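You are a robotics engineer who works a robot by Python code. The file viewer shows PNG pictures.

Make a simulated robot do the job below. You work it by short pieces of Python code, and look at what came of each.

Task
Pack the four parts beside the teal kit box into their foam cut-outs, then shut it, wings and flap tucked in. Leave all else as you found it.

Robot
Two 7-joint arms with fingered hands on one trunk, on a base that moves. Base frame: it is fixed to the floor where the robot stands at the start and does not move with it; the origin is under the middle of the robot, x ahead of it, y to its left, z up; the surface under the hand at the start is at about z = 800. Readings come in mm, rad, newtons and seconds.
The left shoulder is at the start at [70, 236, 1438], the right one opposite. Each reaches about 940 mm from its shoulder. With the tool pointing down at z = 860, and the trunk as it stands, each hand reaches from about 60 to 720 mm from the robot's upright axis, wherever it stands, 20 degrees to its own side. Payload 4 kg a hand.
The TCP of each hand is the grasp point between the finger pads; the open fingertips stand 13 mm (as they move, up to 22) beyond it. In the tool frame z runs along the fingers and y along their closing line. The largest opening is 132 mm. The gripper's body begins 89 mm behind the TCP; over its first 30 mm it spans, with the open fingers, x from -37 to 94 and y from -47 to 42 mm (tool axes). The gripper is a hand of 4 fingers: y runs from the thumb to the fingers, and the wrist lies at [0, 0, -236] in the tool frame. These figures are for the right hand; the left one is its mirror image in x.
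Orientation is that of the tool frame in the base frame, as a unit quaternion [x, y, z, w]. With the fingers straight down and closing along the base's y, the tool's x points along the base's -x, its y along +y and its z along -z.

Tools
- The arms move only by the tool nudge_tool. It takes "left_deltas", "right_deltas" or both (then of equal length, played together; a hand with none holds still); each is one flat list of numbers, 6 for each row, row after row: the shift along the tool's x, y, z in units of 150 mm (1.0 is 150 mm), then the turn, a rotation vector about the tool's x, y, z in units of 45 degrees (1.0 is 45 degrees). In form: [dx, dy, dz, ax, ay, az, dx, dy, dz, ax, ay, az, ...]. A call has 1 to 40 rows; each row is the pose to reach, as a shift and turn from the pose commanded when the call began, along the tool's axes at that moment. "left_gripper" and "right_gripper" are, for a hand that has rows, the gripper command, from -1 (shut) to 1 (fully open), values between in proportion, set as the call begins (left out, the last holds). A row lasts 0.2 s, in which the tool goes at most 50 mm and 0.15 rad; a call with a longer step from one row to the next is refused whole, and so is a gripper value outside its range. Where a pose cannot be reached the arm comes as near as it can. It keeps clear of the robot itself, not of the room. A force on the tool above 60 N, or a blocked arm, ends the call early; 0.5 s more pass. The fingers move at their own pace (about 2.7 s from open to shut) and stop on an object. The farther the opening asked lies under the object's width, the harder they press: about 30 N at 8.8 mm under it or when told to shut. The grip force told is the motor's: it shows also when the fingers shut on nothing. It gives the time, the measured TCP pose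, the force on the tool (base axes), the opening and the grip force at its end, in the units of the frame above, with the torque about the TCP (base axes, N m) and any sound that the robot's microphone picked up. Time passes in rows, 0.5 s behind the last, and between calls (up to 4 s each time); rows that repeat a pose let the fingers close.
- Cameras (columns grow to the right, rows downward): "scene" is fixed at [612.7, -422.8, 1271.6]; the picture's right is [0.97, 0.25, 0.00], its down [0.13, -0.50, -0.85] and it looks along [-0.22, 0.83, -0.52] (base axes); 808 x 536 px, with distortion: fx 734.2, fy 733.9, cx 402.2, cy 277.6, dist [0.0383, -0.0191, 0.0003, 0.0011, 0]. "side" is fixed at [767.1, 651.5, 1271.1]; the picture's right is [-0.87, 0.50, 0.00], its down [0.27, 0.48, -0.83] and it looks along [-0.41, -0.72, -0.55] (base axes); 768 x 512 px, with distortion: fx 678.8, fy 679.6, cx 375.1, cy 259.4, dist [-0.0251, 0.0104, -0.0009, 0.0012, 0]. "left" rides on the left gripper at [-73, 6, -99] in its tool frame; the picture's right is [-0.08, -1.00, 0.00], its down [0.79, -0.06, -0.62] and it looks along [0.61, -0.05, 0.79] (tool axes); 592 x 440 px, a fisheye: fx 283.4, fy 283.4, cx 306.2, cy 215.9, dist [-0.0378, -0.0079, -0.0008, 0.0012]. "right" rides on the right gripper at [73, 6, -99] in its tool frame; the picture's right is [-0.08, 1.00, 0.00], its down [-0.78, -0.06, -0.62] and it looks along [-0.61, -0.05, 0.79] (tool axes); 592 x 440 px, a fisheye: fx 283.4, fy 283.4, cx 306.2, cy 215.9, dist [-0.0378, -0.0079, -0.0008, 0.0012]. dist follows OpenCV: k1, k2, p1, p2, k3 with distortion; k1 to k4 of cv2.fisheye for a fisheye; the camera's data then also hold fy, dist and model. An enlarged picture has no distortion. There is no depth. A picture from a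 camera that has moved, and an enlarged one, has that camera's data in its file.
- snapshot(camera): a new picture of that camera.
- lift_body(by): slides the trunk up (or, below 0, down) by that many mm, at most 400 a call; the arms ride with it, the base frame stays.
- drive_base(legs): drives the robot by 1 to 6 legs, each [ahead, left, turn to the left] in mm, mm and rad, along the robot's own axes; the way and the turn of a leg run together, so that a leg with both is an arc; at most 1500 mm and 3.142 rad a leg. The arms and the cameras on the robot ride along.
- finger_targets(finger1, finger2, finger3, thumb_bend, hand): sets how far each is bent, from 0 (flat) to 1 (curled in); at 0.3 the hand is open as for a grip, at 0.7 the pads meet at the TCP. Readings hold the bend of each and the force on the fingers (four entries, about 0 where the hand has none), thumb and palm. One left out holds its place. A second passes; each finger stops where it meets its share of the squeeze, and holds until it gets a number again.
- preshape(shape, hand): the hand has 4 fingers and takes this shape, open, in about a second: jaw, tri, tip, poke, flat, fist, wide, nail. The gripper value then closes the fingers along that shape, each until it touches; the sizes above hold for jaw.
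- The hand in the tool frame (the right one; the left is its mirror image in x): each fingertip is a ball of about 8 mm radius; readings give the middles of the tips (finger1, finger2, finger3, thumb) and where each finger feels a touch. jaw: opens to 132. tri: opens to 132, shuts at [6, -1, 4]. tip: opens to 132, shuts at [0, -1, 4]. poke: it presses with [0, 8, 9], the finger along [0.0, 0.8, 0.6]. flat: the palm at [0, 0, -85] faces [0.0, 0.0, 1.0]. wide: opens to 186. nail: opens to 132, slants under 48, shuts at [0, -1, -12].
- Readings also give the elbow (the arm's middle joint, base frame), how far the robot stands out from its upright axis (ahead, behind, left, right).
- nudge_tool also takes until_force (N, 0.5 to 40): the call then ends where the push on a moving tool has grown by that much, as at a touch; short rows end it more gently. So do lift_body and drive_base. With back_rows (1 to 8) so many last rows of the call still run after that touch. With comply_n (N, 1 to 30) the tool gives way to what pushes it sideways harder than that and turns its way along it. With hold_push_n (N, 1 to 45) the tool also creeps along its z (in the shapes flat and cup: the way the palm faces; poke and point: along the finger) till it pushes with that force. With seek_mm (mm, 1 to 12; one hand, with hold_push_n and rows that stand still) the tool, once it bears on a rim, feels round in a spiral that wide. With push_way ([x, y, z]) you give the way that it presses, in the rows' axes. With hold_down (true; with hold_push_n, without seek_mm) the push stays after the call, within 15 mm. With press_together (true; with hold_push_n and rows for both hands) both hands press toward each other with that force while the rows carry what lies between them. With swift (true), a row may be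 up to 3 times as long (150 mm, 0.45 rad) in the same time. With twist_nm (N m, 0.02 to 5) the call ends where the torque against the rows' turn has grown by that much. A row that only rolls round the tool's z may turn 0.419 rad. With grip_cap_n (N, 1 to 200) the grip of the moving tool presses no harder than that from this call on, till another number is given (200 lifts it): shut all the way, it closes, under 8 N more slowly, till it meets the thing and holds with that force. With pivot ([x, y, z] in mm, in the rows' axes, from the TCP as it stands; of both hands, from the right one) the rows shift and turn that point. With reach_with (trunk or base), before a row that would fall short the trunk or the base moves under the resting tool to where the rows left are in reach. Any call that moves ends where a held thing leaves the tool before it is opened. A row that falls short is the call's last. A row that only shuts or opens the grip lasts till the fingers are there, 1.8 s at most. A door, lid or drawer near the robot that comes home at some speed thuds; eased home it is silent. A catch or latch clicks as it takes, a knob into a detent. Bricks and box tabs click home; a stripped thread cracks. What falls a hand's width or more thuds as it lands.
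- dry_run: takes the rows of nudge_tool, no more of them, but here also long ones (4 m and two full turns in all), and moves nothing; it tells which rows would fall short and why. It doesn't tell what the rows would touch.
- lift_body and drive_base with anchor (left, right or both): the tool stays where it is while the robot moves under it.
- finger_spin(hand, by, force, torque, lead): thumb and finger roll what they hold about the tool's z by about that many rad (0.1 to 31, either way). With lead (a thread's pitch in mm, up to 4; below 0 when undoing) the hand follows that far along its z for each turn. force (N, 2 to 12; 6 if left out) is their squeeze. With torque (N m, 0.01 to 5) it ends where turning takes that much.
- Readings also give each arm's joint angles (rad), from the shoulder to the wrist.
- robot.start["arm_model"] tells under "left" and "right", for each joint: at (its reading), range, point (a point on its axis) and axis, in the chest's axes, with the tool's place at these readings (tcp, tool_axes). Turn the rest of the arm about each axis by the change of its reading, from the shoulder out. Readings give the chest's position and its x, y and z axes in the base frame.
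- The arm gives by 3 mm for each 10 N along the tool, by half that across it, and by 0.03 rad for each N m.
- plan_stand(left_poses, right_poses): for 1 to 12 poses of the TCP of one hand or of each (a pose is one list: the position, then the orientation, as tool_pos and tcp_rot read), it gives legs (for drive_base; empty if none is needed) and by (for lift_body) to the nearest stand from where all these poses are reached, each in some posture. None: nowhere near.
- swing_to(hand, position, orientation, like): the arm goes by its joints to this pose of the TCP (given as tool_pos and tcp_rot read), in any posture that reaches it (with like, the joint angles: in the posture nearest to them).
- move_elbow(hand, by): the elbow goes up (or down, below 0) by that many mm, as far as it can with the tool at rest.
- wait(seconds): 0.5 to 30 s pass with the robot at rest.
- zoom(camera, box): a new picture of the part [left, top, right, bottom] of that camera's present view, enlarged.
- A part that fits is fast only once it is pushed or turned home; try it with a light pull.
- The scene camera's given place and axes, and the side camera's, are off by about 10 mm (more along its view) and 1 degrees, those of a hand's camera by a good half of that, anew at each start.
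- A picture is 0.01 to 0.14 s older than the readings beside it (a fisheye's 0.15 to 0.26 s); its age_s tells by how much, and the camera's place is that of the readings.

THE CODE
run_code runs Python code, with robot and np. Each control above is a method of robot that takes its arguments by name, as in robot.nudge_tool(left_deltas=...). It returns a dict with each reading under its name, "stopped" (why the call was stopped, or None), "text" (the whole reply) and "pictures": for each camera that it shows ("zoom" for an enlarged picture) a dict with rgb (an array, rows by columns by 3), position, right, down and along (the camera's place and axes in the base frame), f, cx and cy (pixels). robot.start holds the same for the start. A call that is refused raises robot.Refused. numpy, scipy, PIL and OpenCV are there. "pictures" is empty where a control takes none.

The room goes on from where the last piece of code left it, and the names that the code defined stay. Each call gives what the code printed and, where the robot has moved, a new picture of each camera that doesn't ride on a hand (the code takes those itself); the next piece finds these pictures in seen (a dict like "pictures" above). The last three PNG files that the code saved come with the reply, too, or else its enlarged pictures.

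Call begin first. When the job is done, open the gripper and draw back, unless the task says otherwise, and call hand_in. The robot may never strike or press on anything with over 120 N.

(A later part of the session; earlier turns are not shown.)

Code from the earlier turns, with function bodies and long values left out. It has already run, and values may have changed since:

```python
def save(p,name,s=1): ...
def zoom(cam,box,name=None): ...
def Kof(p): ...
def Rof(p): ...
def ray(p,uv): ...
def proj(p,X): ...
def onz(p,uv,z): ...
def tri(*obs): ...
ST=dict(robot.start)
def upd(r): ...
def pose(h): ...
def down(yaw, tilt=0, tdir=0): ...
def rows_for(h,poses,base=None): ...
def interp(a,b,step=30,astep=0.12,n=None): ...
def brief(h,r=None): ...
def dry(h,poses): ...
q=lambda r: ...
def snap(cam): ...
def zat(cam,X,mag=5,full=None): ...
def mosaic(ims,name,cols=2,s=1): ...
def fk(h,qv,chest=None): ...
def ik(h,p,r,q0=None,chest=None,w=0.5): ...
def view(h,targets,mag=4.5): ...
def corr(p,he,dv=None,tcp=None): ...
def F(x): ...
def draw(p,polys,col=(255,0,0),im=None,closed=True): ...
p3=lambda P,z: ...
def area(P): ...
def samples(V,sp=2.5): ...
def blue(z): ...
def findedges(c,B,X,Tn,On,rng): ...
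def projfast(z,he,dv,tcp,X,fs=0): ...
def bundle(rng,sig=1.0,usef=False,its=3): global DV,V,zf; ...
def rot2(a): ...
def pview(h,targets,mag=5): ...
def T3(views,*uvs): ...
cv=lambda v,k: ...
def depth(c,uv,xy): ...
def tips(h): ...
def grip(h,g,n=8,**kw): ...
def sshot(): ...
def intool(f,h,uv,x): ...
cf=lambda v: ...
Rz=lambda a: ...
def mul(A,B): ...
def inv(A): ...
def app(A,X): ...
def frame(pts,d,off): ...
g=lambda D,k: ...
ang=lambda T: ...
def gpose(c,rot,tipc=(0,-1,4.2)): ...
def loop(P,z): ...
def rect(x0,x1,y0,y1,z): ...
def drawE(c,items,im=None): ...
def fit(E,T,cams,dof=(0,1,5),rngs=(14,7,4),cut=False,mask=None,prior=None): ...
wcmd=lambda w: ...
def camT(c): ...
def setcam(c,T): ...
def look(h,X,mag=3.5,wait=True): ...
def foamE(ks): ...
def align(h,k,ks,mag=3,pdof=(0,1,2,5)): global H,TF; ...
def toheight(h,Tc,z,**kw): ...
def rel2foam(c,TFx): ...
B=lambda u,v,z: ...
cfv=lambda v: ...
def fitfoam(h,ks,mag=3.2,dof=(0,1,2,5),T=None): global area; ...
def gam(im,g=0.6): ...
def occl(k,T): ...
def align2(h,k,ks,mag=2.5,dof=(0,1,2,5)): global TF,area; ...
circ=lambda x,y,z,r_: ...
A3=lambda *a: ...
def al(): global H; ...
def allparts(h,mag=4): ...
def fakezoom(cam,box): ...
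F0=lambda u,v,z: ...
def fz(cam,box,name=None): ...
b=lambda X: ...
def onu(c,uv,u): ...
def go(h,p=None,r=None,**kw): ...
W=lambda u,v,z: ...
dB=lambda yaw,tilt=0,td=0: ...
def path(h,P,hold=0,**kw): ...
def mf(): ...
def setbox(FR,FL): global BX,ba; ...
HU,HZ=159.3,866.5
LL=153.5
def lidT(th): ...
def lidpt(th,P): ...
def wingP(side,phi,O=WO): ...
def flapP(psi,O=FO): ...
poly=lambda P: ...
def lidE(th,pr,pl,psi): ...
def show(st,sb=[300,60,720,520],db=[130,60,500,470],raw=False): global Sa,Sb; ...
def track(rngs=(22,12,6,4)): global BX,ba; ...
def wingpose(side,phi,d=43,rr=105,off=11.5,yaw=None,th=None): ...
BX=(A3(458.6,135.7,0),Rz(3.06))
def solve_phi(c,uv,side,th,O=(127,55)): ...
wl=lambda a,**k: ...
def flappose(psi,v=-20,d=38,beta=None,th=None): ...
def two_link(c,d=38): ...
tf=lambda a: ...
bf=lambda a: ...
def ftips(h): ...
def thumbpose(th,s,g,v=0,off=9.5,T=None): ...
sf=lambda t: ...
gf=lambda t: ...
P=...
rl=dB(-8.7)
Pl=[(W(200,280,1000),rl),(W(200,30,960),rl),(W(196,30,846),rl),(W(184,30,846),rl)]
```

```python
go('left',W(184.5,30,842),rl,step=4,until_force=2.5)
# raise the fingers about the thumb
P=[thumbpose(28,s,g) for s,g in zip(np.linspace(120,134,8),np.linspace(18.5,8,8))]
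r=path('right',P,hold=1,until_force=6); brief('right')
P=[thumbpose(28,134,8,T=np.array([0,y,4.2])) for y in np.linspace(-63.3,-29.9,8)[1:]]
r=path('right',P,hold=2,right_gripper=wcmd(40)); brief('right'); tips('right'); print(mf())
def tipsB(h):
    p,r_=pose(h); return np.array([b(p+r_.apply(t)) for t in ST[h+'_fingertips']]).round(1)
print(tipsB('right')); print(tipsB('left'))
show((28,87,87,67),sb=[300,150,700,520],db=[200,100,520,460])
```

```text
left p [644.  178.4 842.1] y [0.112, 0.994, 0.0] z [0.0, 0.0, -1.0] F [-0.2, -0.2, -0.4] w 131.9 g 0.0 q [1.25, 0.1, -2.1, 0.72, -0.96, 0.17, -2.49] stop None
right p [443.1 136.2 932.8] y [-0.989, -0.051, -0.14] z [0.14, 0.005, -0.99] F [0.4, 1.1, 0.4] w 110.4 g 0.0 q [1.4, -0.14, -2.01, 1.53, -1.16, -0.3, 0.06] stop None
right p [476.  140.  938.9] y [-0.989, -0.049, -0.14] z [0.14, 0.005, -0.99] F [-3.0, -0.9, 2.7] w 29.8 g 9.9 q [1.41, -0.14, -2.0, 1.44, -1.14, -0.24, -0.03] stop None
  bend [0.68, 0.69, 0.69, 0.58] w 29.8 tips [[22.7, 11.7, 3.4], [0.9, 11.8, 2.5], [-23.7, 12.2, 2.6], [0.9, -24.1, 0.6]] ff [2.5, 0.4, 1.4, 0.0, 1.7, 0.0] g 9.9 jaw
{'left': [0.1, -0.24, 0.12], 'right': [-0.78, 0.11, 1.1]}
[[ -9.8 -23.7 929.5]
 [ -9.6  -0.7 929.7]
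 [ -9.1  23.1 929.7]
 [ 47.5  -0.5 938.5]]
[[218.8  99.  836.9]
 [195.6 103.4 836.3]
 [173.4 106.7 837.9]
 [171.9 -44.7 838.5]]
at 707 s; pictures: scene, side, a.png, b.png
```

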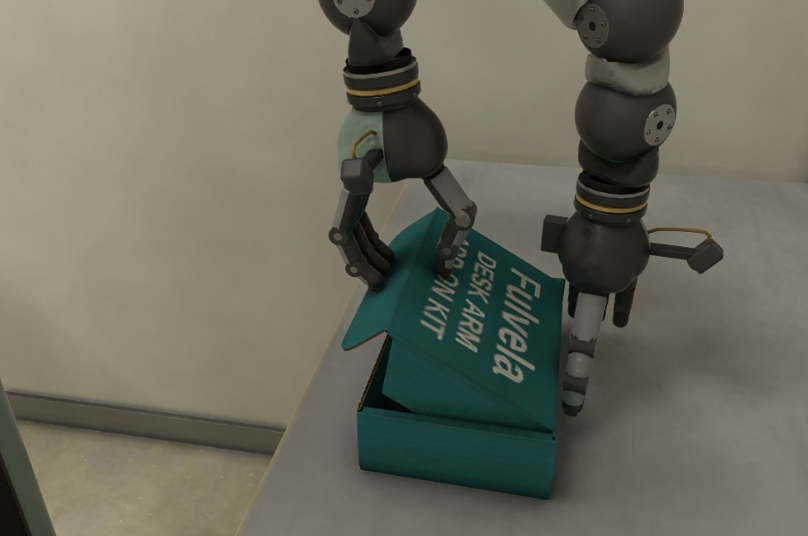

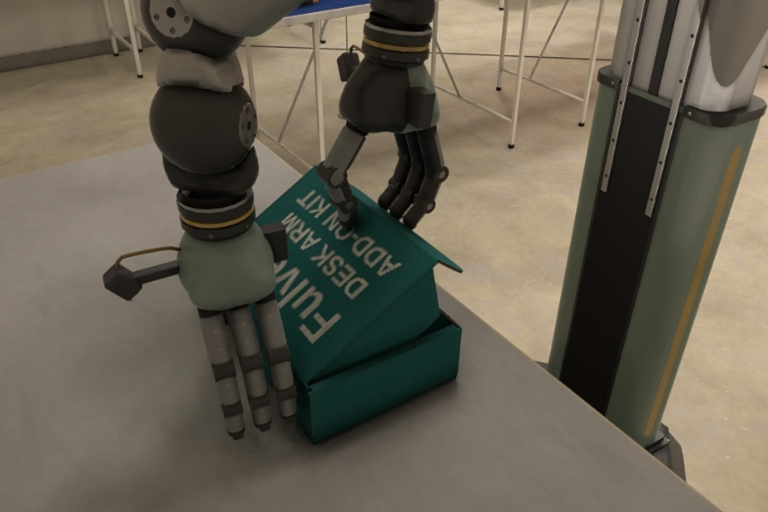

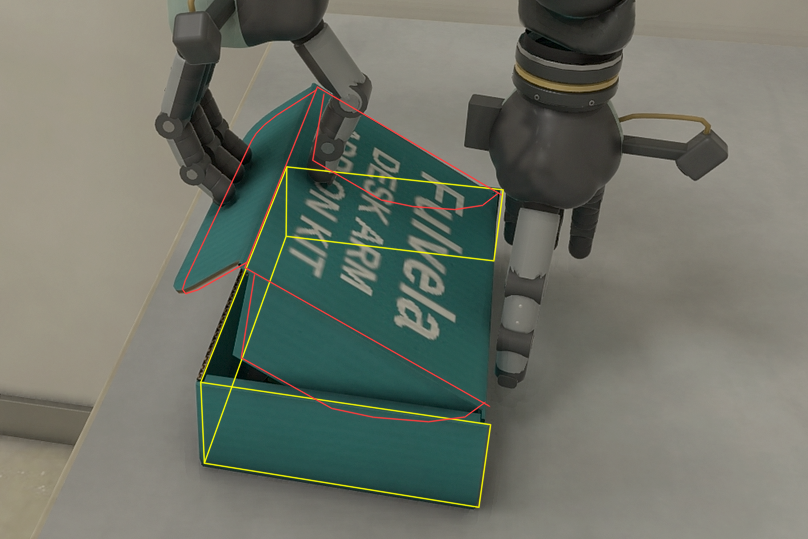

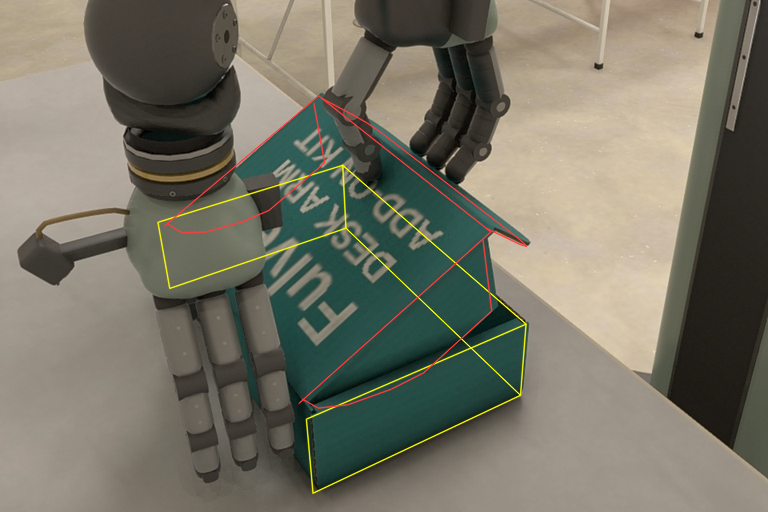

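```python
brief('right'); tips('right')
ca=fz('scene',[320,320,440,490],'a.png'); cb=fz('side',[390,250,500,400],'b.png')
print([ (np.round(proj(ca,W(*q)),0)).tolist() for q in ((0,-123.5,864),(0,-123.5,801))],[ (np.round(proj(cb,W(*q)),0)).tolist() for q in ((0,123.5,864),(0,123.5,801))])
z=look('right',W(5,-60,890),1.6); save(gam(z['rgb'],.7),'c.png')
```

```text
right p [479.6 139.6 938.4] y [-0.989, -0.049, -0.14] z [0.14, 0.005, -0.99] F [1.1, -0.7, 1.2] w 39.7 g 0.0 q [1.41, -0.14, -2.0, 1.43, -1.14, -0.24, -0.03] stop None
  bend [0.58, 0.58, 0.58, 0.58] w 39.7 tips [[23.4, 28.3, 5.0], [0.4, 28.0, 4.8], [-23.4, 27.4, 4.9], [0.5, -29.7, 4.1]] ff [0.1, 0.1, 0.0, 0.0, 0.6, 0.0] g 0.0 jaw
[[339.0, 291.0], [347.0, 468.0]] [[434.0, 266.0], [420.0, 437.0]]
at 708 s; pictures: scene, side, a.png, b.png, c.png
```

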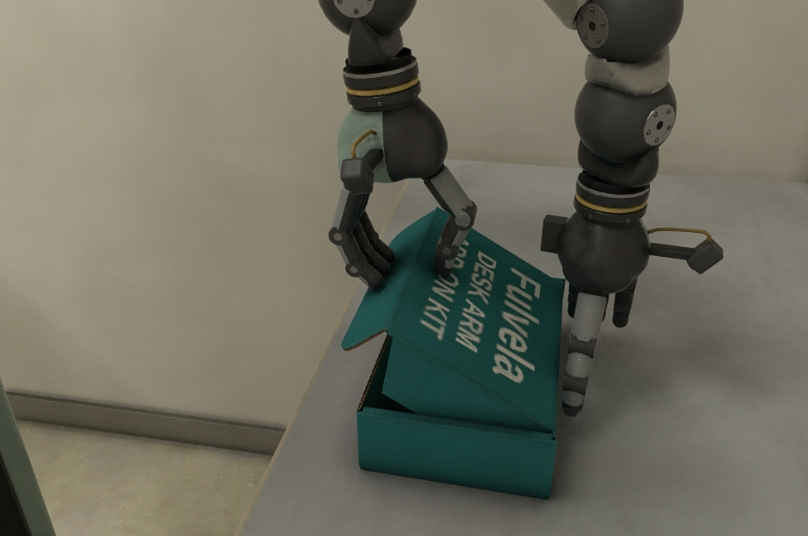

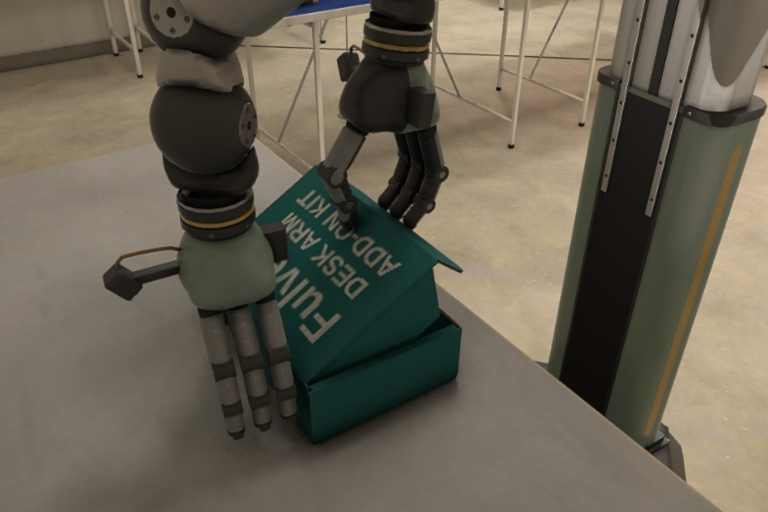

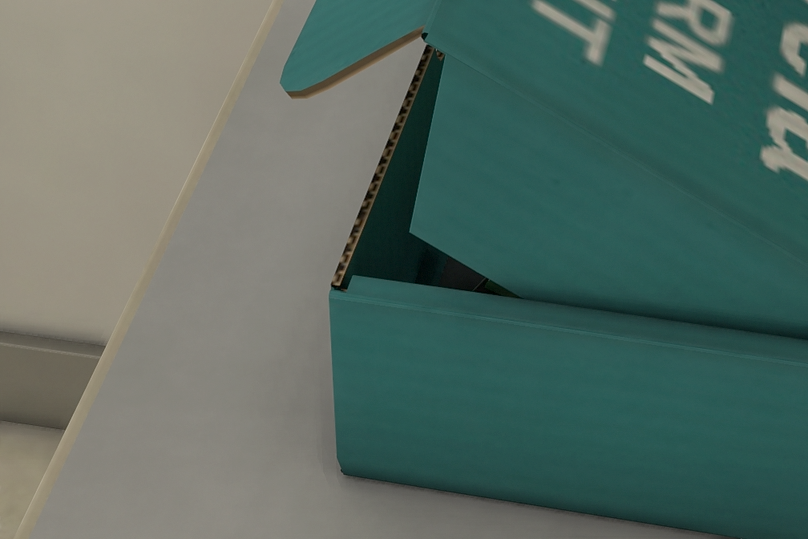

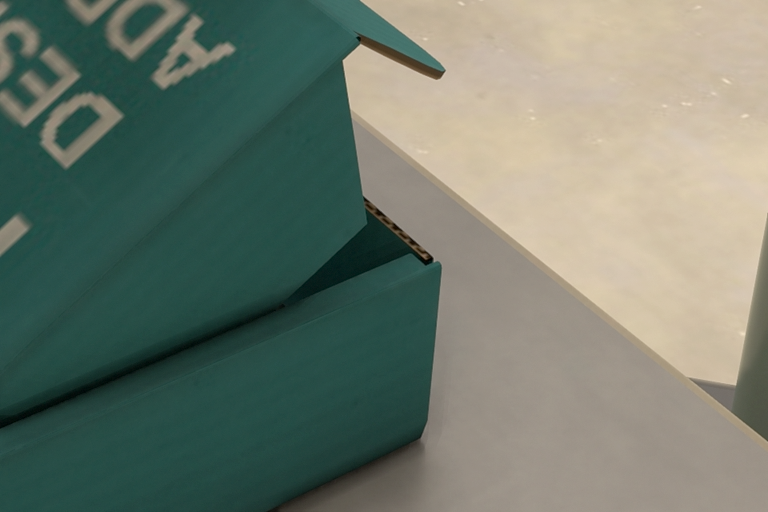

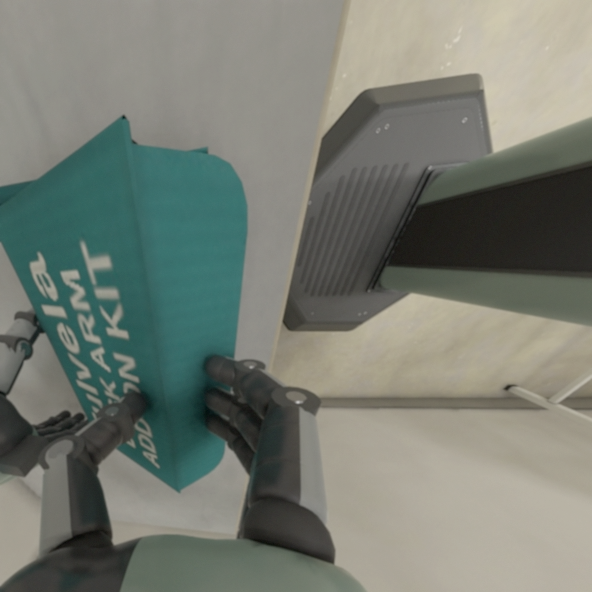

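```python
TF=np.array([0,28.0,4.9]); TT=np.array([0,-29.8,4.2])
def tuck(th,psi,d=30,du=0.,v=0.,show_=False):
    a=np.radians(psi)
    Fl=np.array([LL+d*np.cos(a)+9.5*np.sin(a), v, d*np.sin(a)-9.5*np.cos(a)])   # finger centre, lid frame
    D=np.linalg.norm(TF-TT); s=Fl[0]-np.sqrt(D*D-(Fl[2]+9.5)**2)
    F,T=lidpt(th,[Fl,(s,v,-9.5)]); F=F+[du,0,0]; T=T+[du,0,0]
    g=np.degrees(np.arctan2(T[2]-F[2],T[0]-F[0]))-np.degrees(np.arctan2(TF[2]-TT[2],TF[1]-TT[1]))
    r=dB(90,g,0); p=W(*T)-r.apply(TT)
    if show_: print(th,psi,'s',round(s,1),'g',round(g,1),'F',F.round(1),b(p+r.apply(TF)).round(1),'T',T.round(1),'tip',lidpt(th,flapP(psi,(54,0)))[0].round(1))
    return p,r
for st in((28,52),(27,66),(25,88),(23,103),(19,103),(15.5,100)): tuck(*st,show_=True)
P=[tuck(t,a,du=du) for t,a,du in zip(np.linspace(28,25,14),np.linspace(54,88,14),np.r_[np.linspace(-2,2,9),[2]*5])]
r=path('right',P,hold=1,until_force=12); brief('right'); print(mf()); tips('right')
print(tipsB('right')); print(tipsB('left'))
ca=fz('scene',[320,320,440,490],'a.png'); cb=fz('side',[390,250,500,400],'b.png')
```

```text
28 52 s 128.5 g -0.5 F [ -7.5   0.  935. ] [ -7.5   0.  935. ] T [ 50.3   0.  935.2] tip [-25.6   0.  916.6]
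27 66 s 127.0 g 7.2 F [ -6.8   0.  924.7] [ -6.8   0.  924.7] T [ 50.5   0.  932.6] tip [-19.4   0.  902.2]
25 88 s 121.5 g 16.9 F [ -1.9   0.  909. ] [ -1.9  -0.  909. ] T [ 53.2   0.  926.5] tip [ -4.3   0.  883.3]
23 103 s 115.1 g 21.3 F [  3.4   0.  898.6] [  3.4  -0.  898.6] T [ 57.    0.  920.2] tip [  8.6   0.  873.3]
19 103 s 115.1 g 25.3 F [  1.6   0.  887.6] [  1.6  -0.  887.6] T [ 53.5   0.  913. ] tip [  8.5   0.  862.8]
15.5 100 s 116.6 g 28.6 F [ -0.9   0.  878.6] [ -0.9   0.  878.6] T [ 49.5   0.  906.8] tip [  6.2   0.  853.8]
right p [479.8 139.8 938.5] y [-0.99, -0.049, -0.136] z [0.135, 0.009, -0.991] F [1.3, -0.9, 0.6] w 40.2 g 0.1 q [1.41, -0.14, -2.0, 1.43, -1.14, -0.24, -0.04] stop stopped in row 1 (right hand): the held thing left the tool; the commanded pose is now the measured one
{'left': [-0.08, 0.04, -0.06], 'right': [1.04, -0.28, 0.8]}
  bend [0.58, 0.58, 0.58, 0.58] w 39.6 tips [[23.4, 28.3, 5.0], [0.4, 28.0, 4.8], [-23.4, 27.4, 4.9], [0.2, -28.3, 2.5]] ff [0.1, 0.1, 0.1, 0.0, 1.4, 0.0] g 0.1 jaw
[[ -9.6 -23.4 930. ]
 [ -9.4  -0.4 930.2]
 [ -8.9  23.4 930.3]
 [ 46.1   0.  940.2]]
[[218.8  98.9 836.8]
 [195.6 103.3 836.2]
 [173.4 106.6 837.8]
 [171.9 -44.8 838.4]]
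at 710 s; pictures: scene, side, a.png, b.png
```

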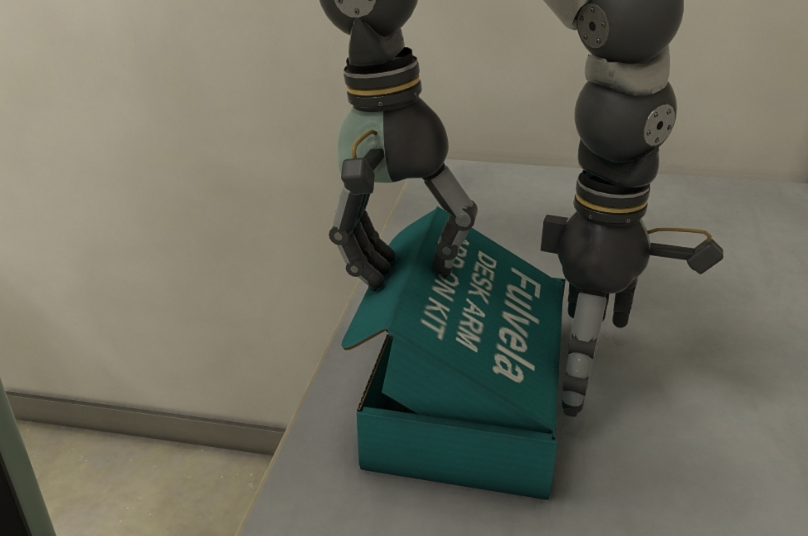

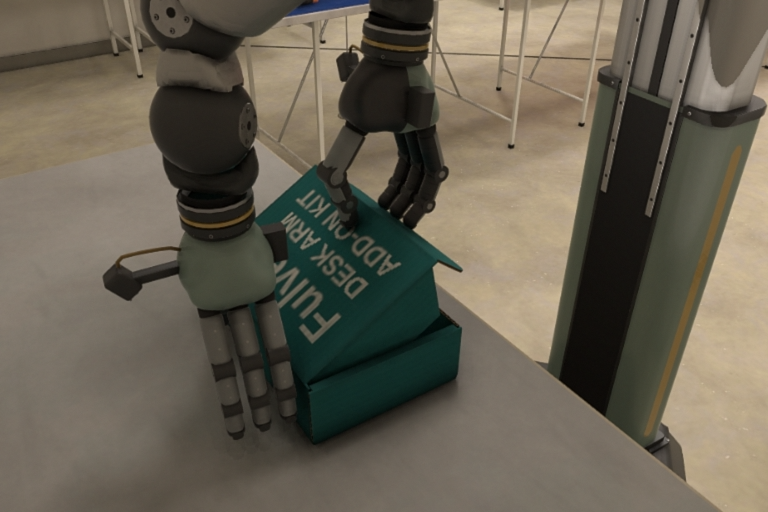

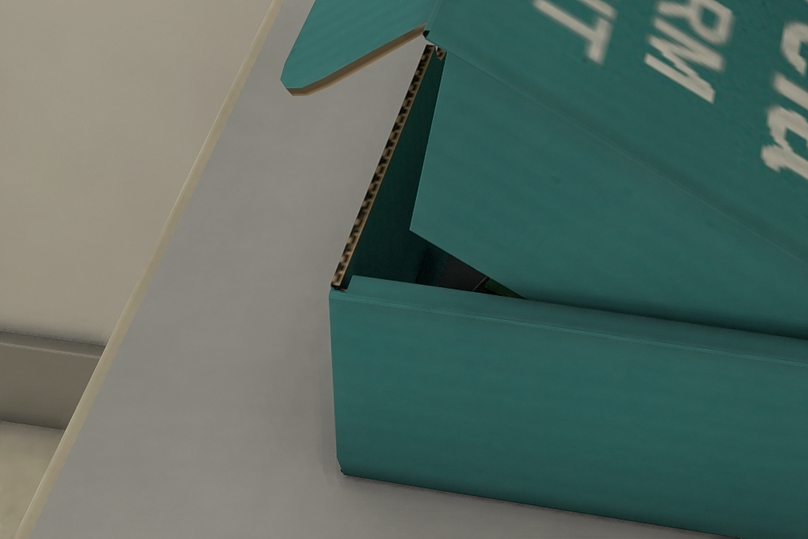

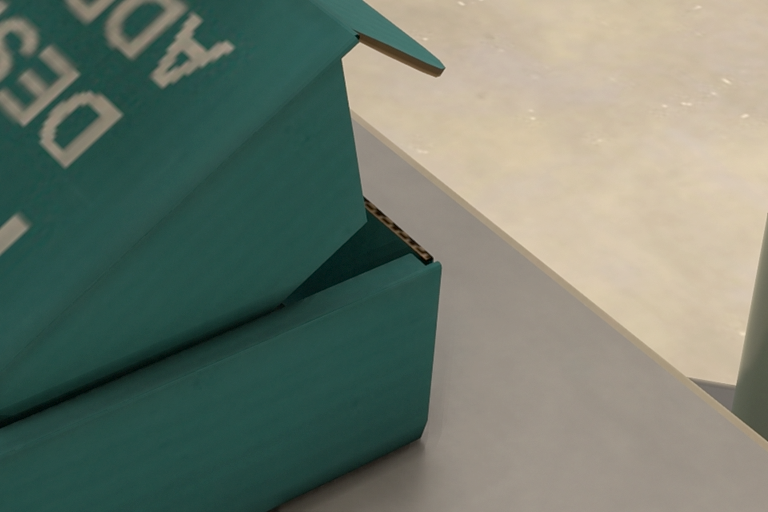

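```python
P=[tuck(t,a,du=du) for t,a,du in zip(np.linspace(28,25,12),np.linspace(63,88,12),np.r_[np.linspace(-2,2,8),[2]*4])]
r=path('right',P,hold=1,until_force=12); brief('right'); print(mf()); tips('right')
print(tipsB('right')); print(tipsB('left'))
ca=fz('scene',[320,320,440,490],'a.png'); cb=fz('side',[390,250,500,400],'b.png')
```

```text
right p [484.8 141.3 922.4] y [-0.957, -0.04, -0.288] z [0.288, 0.009, -0.958] F [-3.4, 0.4, 1.5] w 39.7 g 0.1 q [1.38, -0.17, -2.06, 1.46, -1.11, -0.43, 0.04] stop None
{'left': [0.22, -0.04, 0.19], 'right': [-2.47, 0.16, 1.55]}
  bend [0.58, 0.58, 0.58, 0.58] w 39.5 tips [[23.8, 28.2, 4.7], [0.4, 28.0, 4.8], [-22.9, 27.4, 6.4], [0.3, -29.9, 3.6]] ff [0.5, 0.4, 1.8, 0.0, 0.1, 0.1] g 0.0 jaw
[[ -2.5 -22.5 910. ]
 [ -2.3   0.9 909.9]
 [ -1.2  24.2 908.6]
 [ 52.8   0.9 927.8]]
[[218.5  99.2 837. ]
 [195.3 103.6 836.4]
 [173.1 106.8 838. ]
 [171.6 -44.6 838.6]]
at 715 s; pictures: scene, side, a.png, b.png
```

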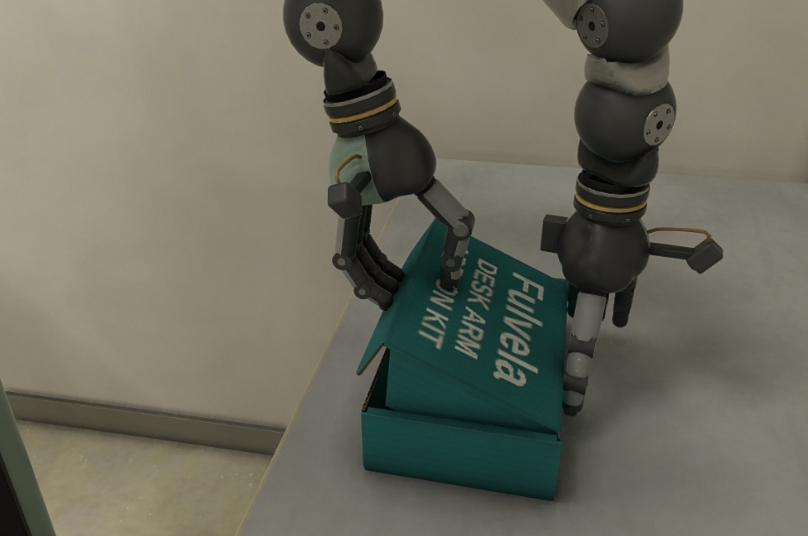

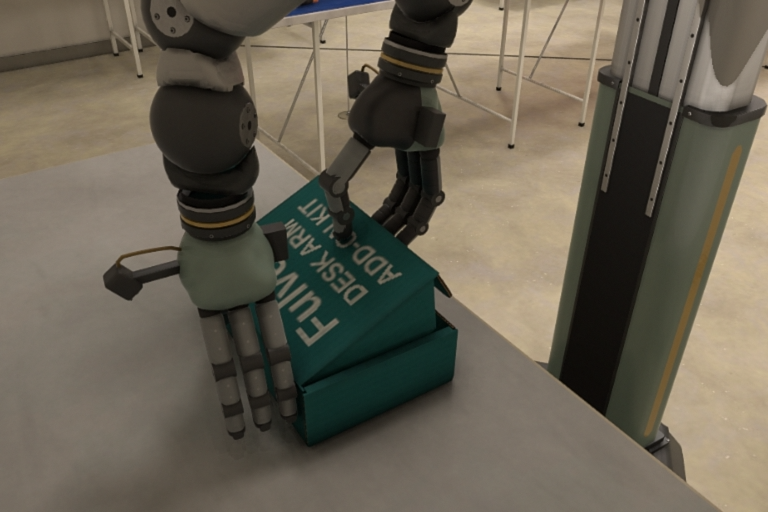

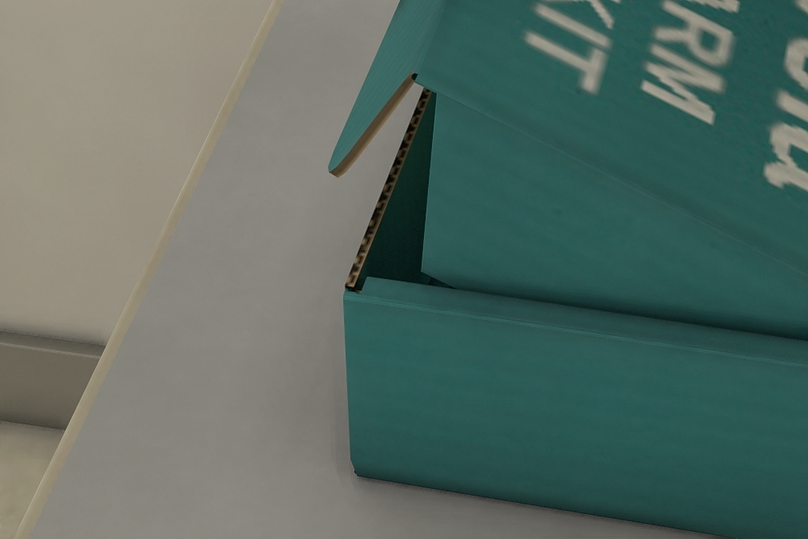

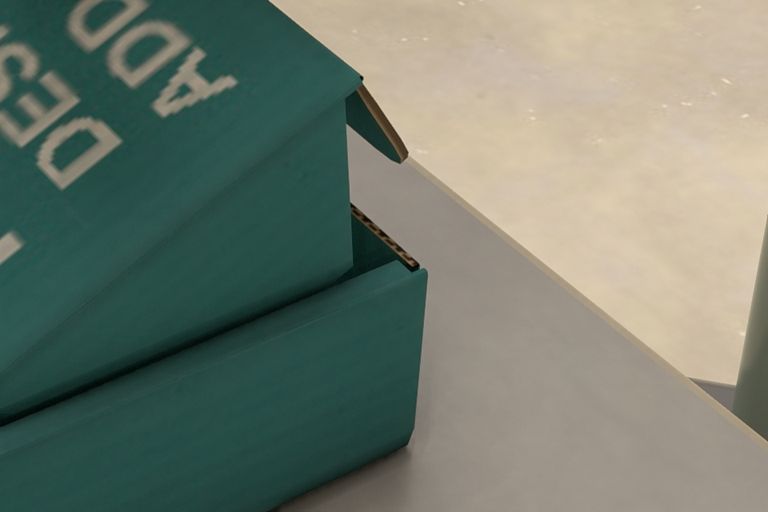

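```python
def onv(c,uv,v):
    o=b(np.array(c['position'],float)); d=BX[1].inv().apply(ray(c,uv)); return o+d*(v-o[1])/d[1]
setbox(onz(ca,(345,291),864),onz(cb,(428,270),864))
for c,sg,pc,pt in((ca,-1,(413,76),(335,176)),(cb,1,(361,78),(403,161))):
    C=onv(c,pc,sg*109); T=onv(c,pt,sg*92); th=np.degrees(np.arctan2(C[2]-HZ,HU-C[0])); fa=np.degrees(np.arctan2(T[2]-C[2],C[0]-T[0]))
    print(C.round(1),T.round(1),'th',round(th,1),'L',np.hypot(C[2]-HZ,HU-C[0]).round(1),'psi',round(th-fa,1),'len',np.hypot(T[2]-C[2],C[0]-T[0]).round(1))
print(tipsB('right')); print(tipsB('left'))
show((23.5,87,87,85),sb=[320,300,460,490],db=[380,230,500,400])
```

```text
BX [464.  139.5   0. ] 2.46 centre moved [-3.  -1.3  0. ]
[  15.6 -109.   924.7] [-11.  -92.  875.2] th 22.0 L 155.0 psi 83.8 len 56.2
[ 15.1 109.  924.3] [-14.7  92.  875.1] th 21.9 L 155.4 psi 80.7 len 57.6
[[ -4.4 -23.  910. ]
 [ -4.2   0.4 909.9]
 [ -3.2  23.7 908.6]
 [ 50.9   0.6 927.8]]
[[216.3  99.3 837. ]
 [193.1 103.6 836.4]
 [170.9 106.8 838. ]
 [169.8 -44.5 838.6]]
at 715 s; pictures: a.png, b.png
```

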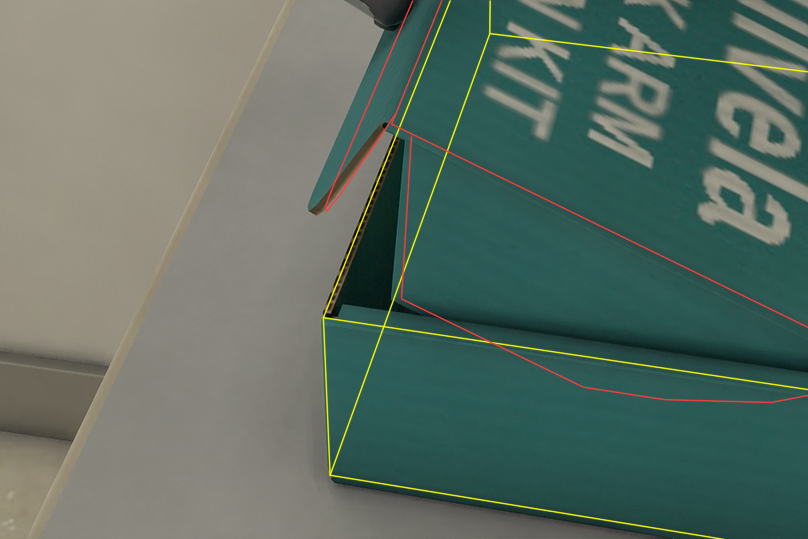

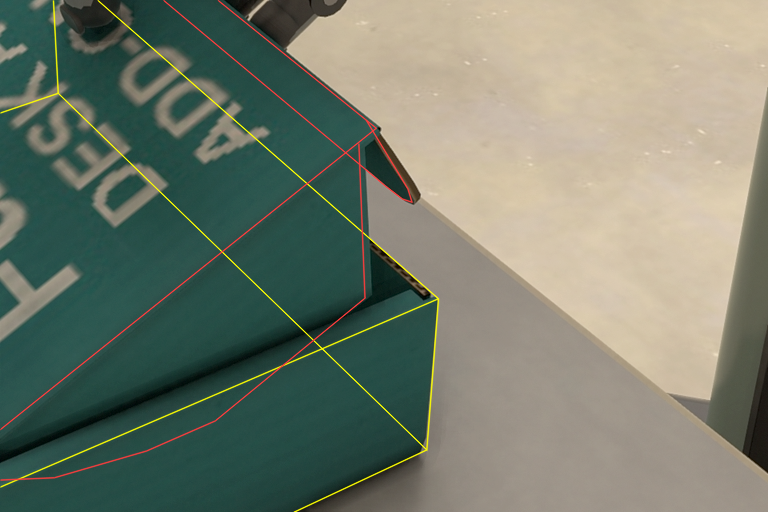

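```python
LL=155.0
def tuck(th,psi,d=22,du=0.,v=0.,off=11.5,show_=False):
    a=np.radians(psi)
    Fl=np.array([LL+d*np.cos(a)+9.5*np.sin(a), v, d*np.sin(a)-9.5*np.cos(a)])
    D=np.linalg.norm(TF-TT); s=Fl[0]-np.sqrt(D*D-(Fl[2]+off)**2)
    F,T=lidpt(th,[Fl,(s,v,-off)]); F=F+[du,0,0]; T=T+[du,0,0]
    g=np.degrees(np.arctan2(T[2]-F[2],T[0]-F[0]))-np.degrees(np.arctan2(TF[2]-TT[2],TF[1]-TT[1]))
    r=dB(90,g,0); p=W(*T)-r.apply(TT)
    if show_: print(th,psi,'s',round(s,1),'g',round(g,1),'F',F.round(1),'T',T.round(1),'tip',lidpt(th,flapP(psi,(56.5,0)))[0].round(1))
    return p,r
for st in((22,82,22.6),(23.5,97,21),(23,104,20),(17,102,20),(13,99,20)): tuck(*st,off=14,show_=True)
P=[tuck(t,a,d,off=14,du=du) for t,a,d,du in zip(np.linspace(22,23.5,8),np.linspace(83.5,97,8),np.linspace(22.6,21,8),np.linspace(0,1.5,8))]
r=path('right',P,hold=1,until_force=12); brief('right'); print(mf()); tips('right')
print(tipsB('right')); print(tipsB('left'))
ca=fz('scene',[320,320,440,490],'a.png'); cb=fz('side',[390,250,500,400],'b.png')
```

```text
22 82 s 121.6 g 14.6 F [ -3.9   0.  909.7] T [ 51.8   0.  925. ] tip [-12.7   0.  875.6]
23.5 97 s 116.6 g 14.3 F [  2.1   0.  910.9] T [ 57.9   0.  925.9] tip [  1.1   0.  874.1]
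23 104 s 113.9 g 14.5 F [  4.1   0.  908.8] T [ 59.9   0.  923.9] tip [  7.8   0.  871.3]
17 102 s 114.5 g 20.2 F [ -0.1   0.  892.7] T [ 53.9   0.  913.4] tip [  6.1   0.  855.5]
13 99 s 115.4 g 23.9 F [ -2.6   0.  882.1] T [ 50.    0.  906.1] tip [  4.3   0.  845. ]
right p [491.5 141.4 921.8] y [-0.967, -0.045, -0.251] z [0.251, 0.007, -0.968] F [-5.2, -0.6, 1.5] w 39.9 g 0.1 q [1.39, -0.16, -2.05, 1.42, -1.1, -0.38, -0.01] stop None
{'left': [2.88, 0.54, -0.15], 'right': [-5.2, -0.34, 2.02]}
  bend [0.58, 0.58, 0.58, 0.58] w 39.4 tips [[22.6, 27.6, 4.8], [0.4, 28.0, 4.8], [-22.7, 27.6, 4.0], [0.3, -29.9, 3.6]] ff [1.7, 1.7, 2.0, 0.1, 0.0, 0.0] g 0.0 jaw
[[  2.2 -21.9 910.4]
 [  1.7   0.3 910.2]
 [  1.9  23.4 911. ]
 [ 57.5   0.6 925.9]]
[[216.5  99.7 836.9]
 [193.3 104.  836.3]
 [170.6 106.8 837.5]
 [171.  -45.  840.1]]
at 718 s; pictures: scene, side, a.png, b.png
```

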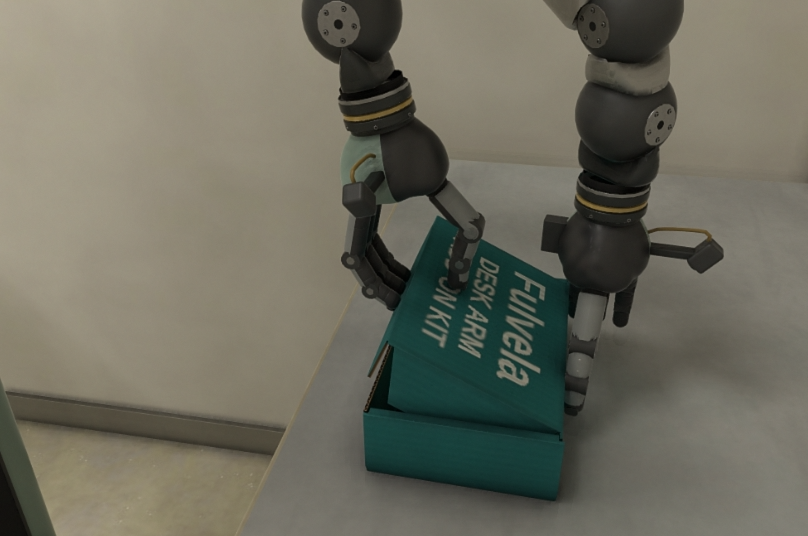

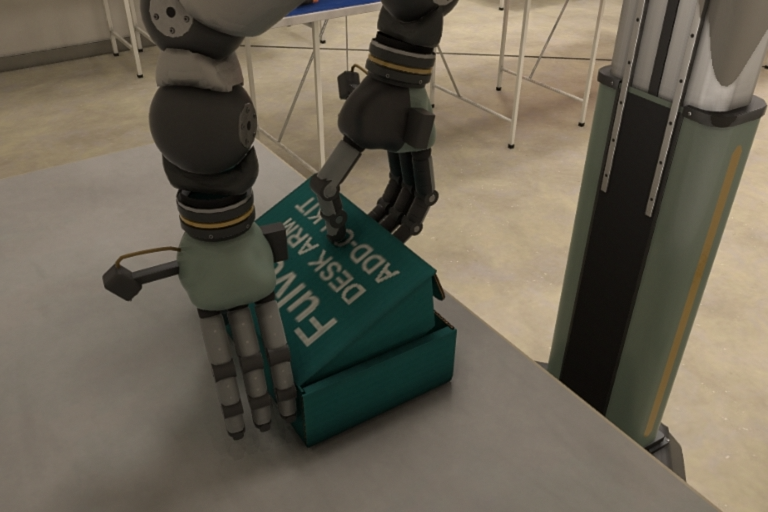

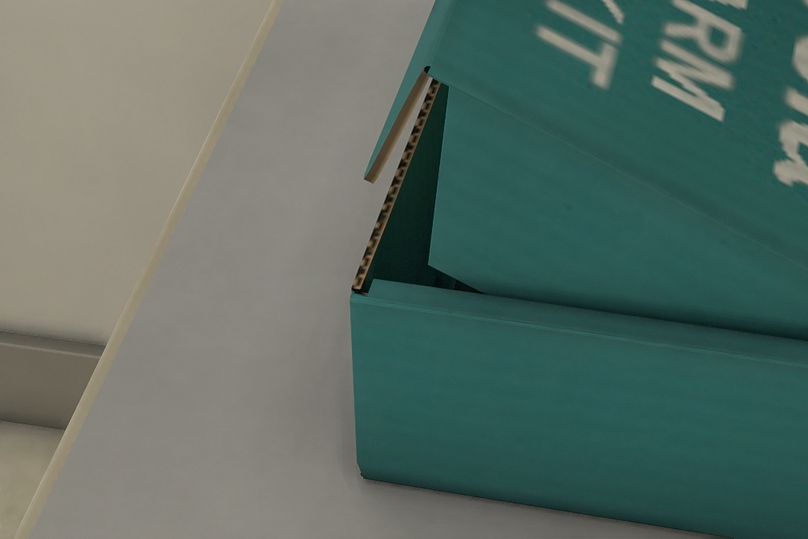

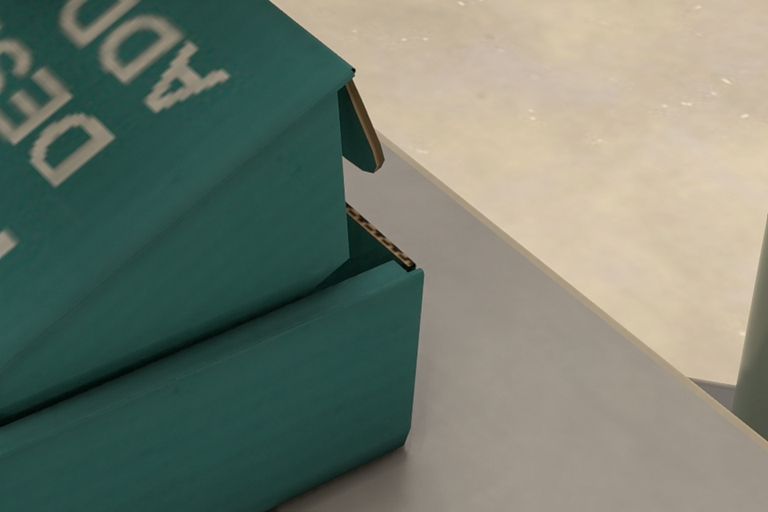

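```python
def meas(FRp,FLp,pcR,ptR,pcL,ptL):
    setbox(onz(ca,FRp,864),onz(cb,FLp,864))
    for c,sg,pc,pt in((ca,-1,pcR,ptR),(cb,1,pcL,ptL)):
        C=onv(c,pc,sg*109); T=onv(c,pt,sg*92); th=np.degrees(np.arctan2(C[2]-HZ,HU-C[0])); fa=np.degrees(np.arctan2(T[2]-C[2],C[0]-T[0]))
        print(C.round(1),T.round(1),'th',round(th,1),'L',np.hypot(C[2]-HZ,HU-C[0]).round(1),'psi',round(th-fa,1),'len',np.hypot(T[2]-C[2],C[0]-T[0]).round(1))
    print(tipsB('right'))
meas((351,294),(424,271),(427,69),(370,181),(354,72),(376,169))
z=look('right',W(3,-50,868),3.0); save(gam(z['rgb'],.7),'c.png')
```

```text
BX [465.5 139.1   0. ] 2.61 centre moved [-1.4 -1.6  0. ]
[  17.6 -109.   927.7] [ -2.9 -92.  875.6] th 23.4 L 154.4 psi 91.9 len 56.0
[ 15.9 109.  926.7] [ -6.9  92.  875.6] th 22.8 L 155.5 psi 88.7 len 56.0
[[  0.6 -21.4 910.4]
 [  0.3   0.8 910.2]
 [  0.4  23.9 911. ]
 [ 56.    0.9 925.9]]
at 719 s; pictures: scene, side, c.png
```

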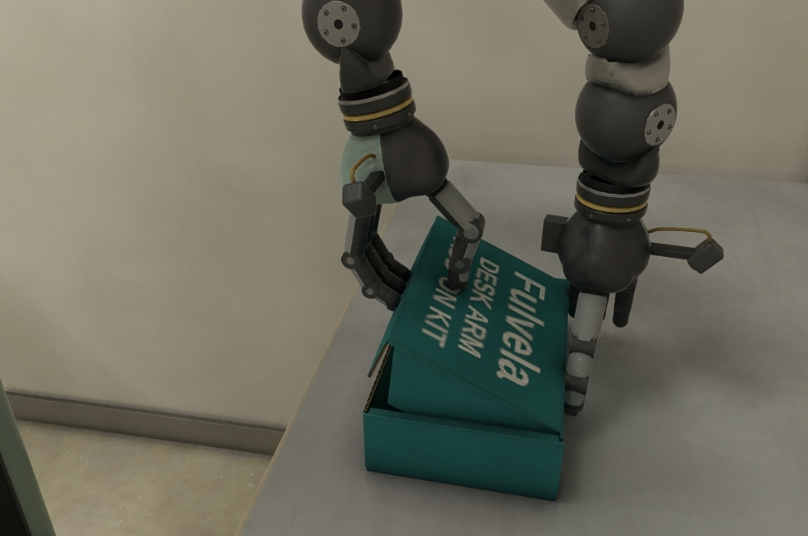

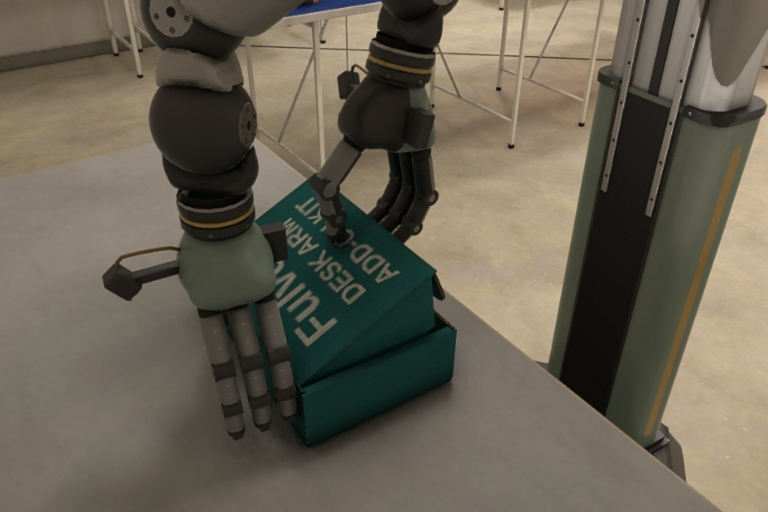

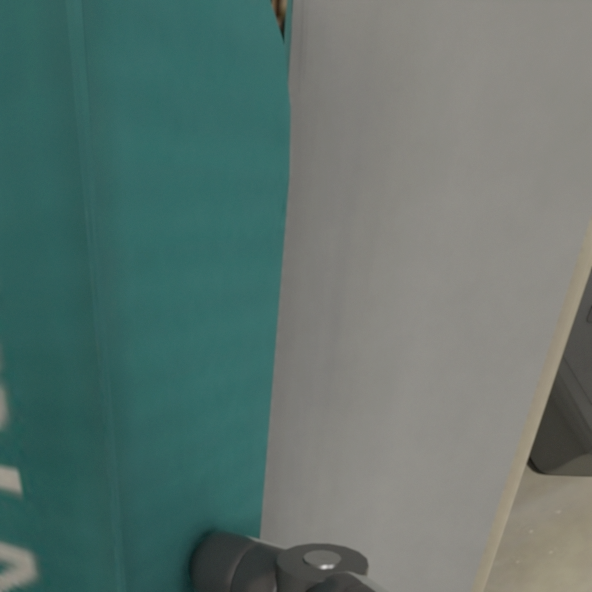

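```python
P=[tuck(t,a,d,off=14,du=du) for t,a,d,du in zip(np.linspace(23,22.4,7),np.linspace(94,103.3,7),np.linspace(21.8,20.5,7),np.linspace(1.5,2.3,7))]
r=path('right',P,hold=1,until_force=12); brief('right'); print(mf()); tips('right')
print(tipsB('right')); print(tipsB('left'))
ca=fz('scene',[320,320,440,490],'a.png'); cb=fz('side',[390,250,500,400],'b.png')
z=look('right',W(3,-50,868),2.0); save(gam(z['rgb'],.7),'c.png')
```

```text
right p [496.6 140.5 920. ] y [-0.963, -0.042, -0.265] z [0.265, 0.013, -0.964] F [-5.4, 0.4, 2.2] w 39.9 g 0.2 q [1.38, -0.16, -2.06, 1.42, -1.08, -0.39, -0.02] stop None
{'left': [4.0, 0.12, -0.43], 'right': [-5.85, 0.54, 2.32]}
  bend [0.58, 0.58, 0.58, 0.58] w 39.5 tips [[22.9, 27.6, 5.3], [0.1, 27.5, 4.9], [-22.7, 27.6, 4.0], [0.3, -29.9, 3.6]] ff [2.3, 2.3, 1.6, 0.0, 0.1, 0.0] g 0.1 jaw
[[  6.2 -23.  907.5]
 [  6.2  -0.2 908. ]
 [  5.9  22.6 908.9]
 [ 61.2  -0.4 924.5]]
[[214.7  99.  837.8]
 [191.5 103.3 837.2]
 [169.  107.8 838.4]
 [168.7 -43.1 839.5]]
at 723 s; pictures: scene, side, a.png, b.png, c.png
```

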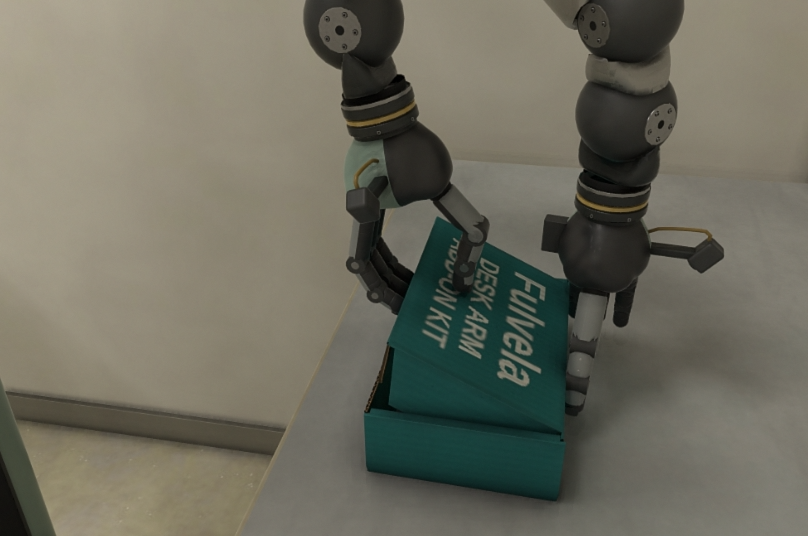

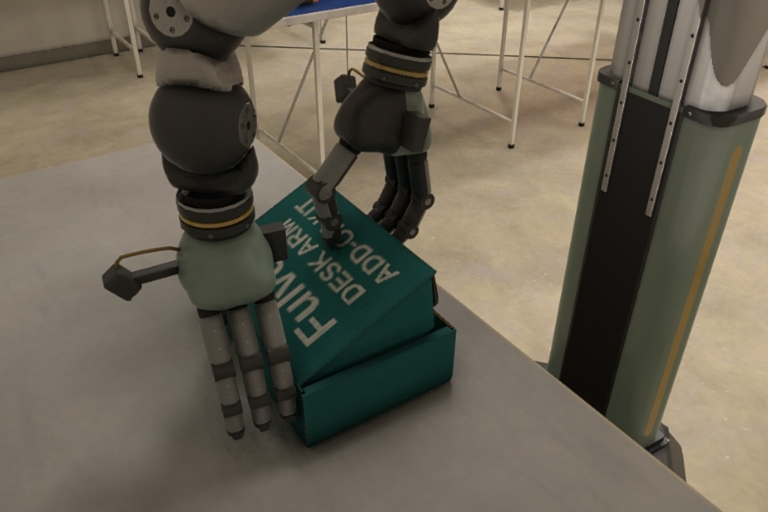

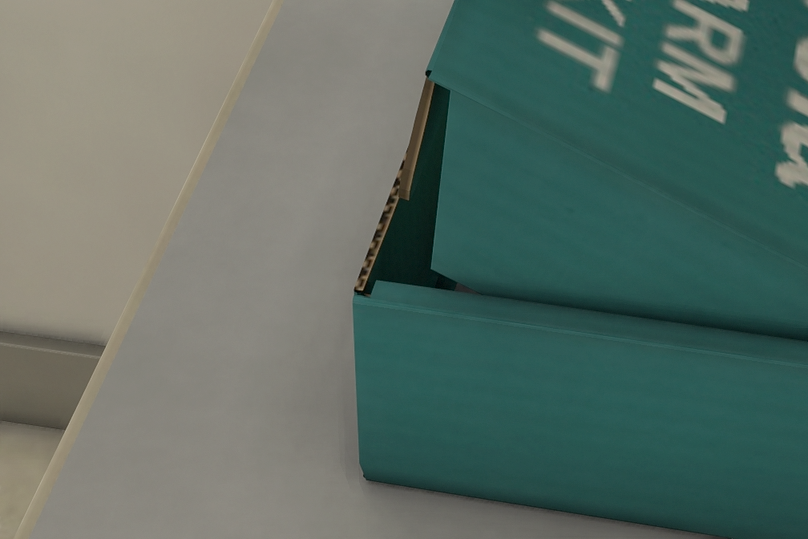

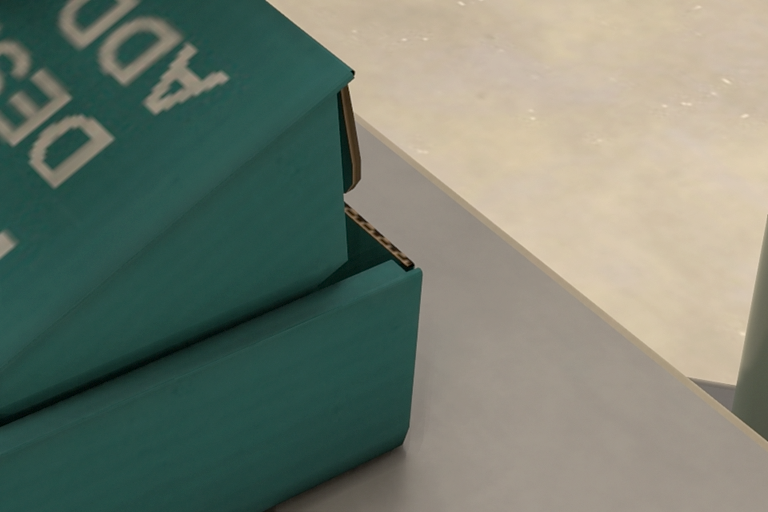

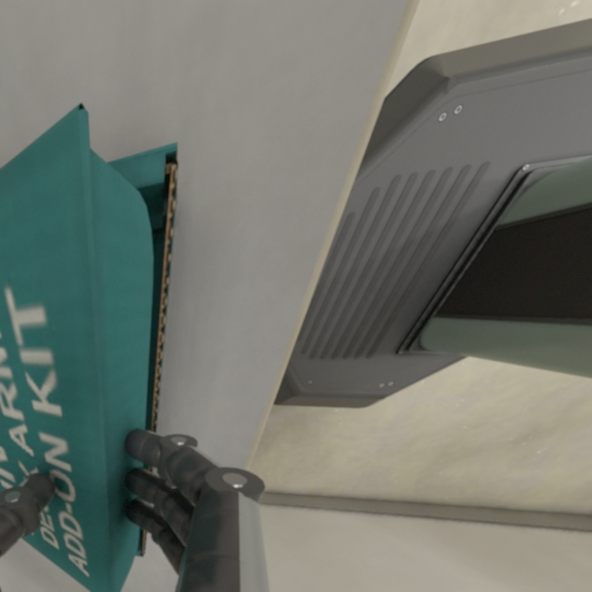

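```python
ths=np.linspace(22,12,16)
P=[tuck(t,float(np.interp(t,[12,17,20,22.4],[99,102,103,103.3])),20.5,off=14,du=2.3) for t in ths]
r=path('right',P,hold=1,until_force=6); brief('right'); print(mf()); tips('right')
print(tipsB('right'))
ca=fz('scene',[320,320,440,490],'a.png'); cb=fz('side',[390,250,500,400],'b.png')
z=look('right',W(3,-50,868),2.0); save(gam(z['rgb'],.7),'c.png')
```

```text
right p [489.  139.5 895.3] y [-0.902, -0.042, -0.431] z [0.43, 0.024, -0.903] F [-4.0, -1.4, 2.6] w 39.7 g 0.0 q [1.29, -0.18, -2.11, 1.45, -1.07, -0.67, 0.03] stop None
{'left': [3.55, 0.03, 0.0], 'right': [-4.03, 0.06, 1.52]}
  bend [0.58, 0.58, 0.57, 0.58] w 39.5 tips [[23.5, 28.4, 6.1], [0.1, 27.5, 4.9], [-23.1, 29.4, 4.6], [0.3, -29.9, 3.6]] ff [1.9, 1.4, 0.6, 0.1, 0.0, 0.0] g 0.1 jaw
[[  0.7 -24.2 877.2]
 [  0.9  -0.8 878.8]
 [ -1.   22.4 878.3]
 [ 52.2  -1.  904.6]]
at 729 s; pictures: scene, side, a.png, b.png, c.png
```

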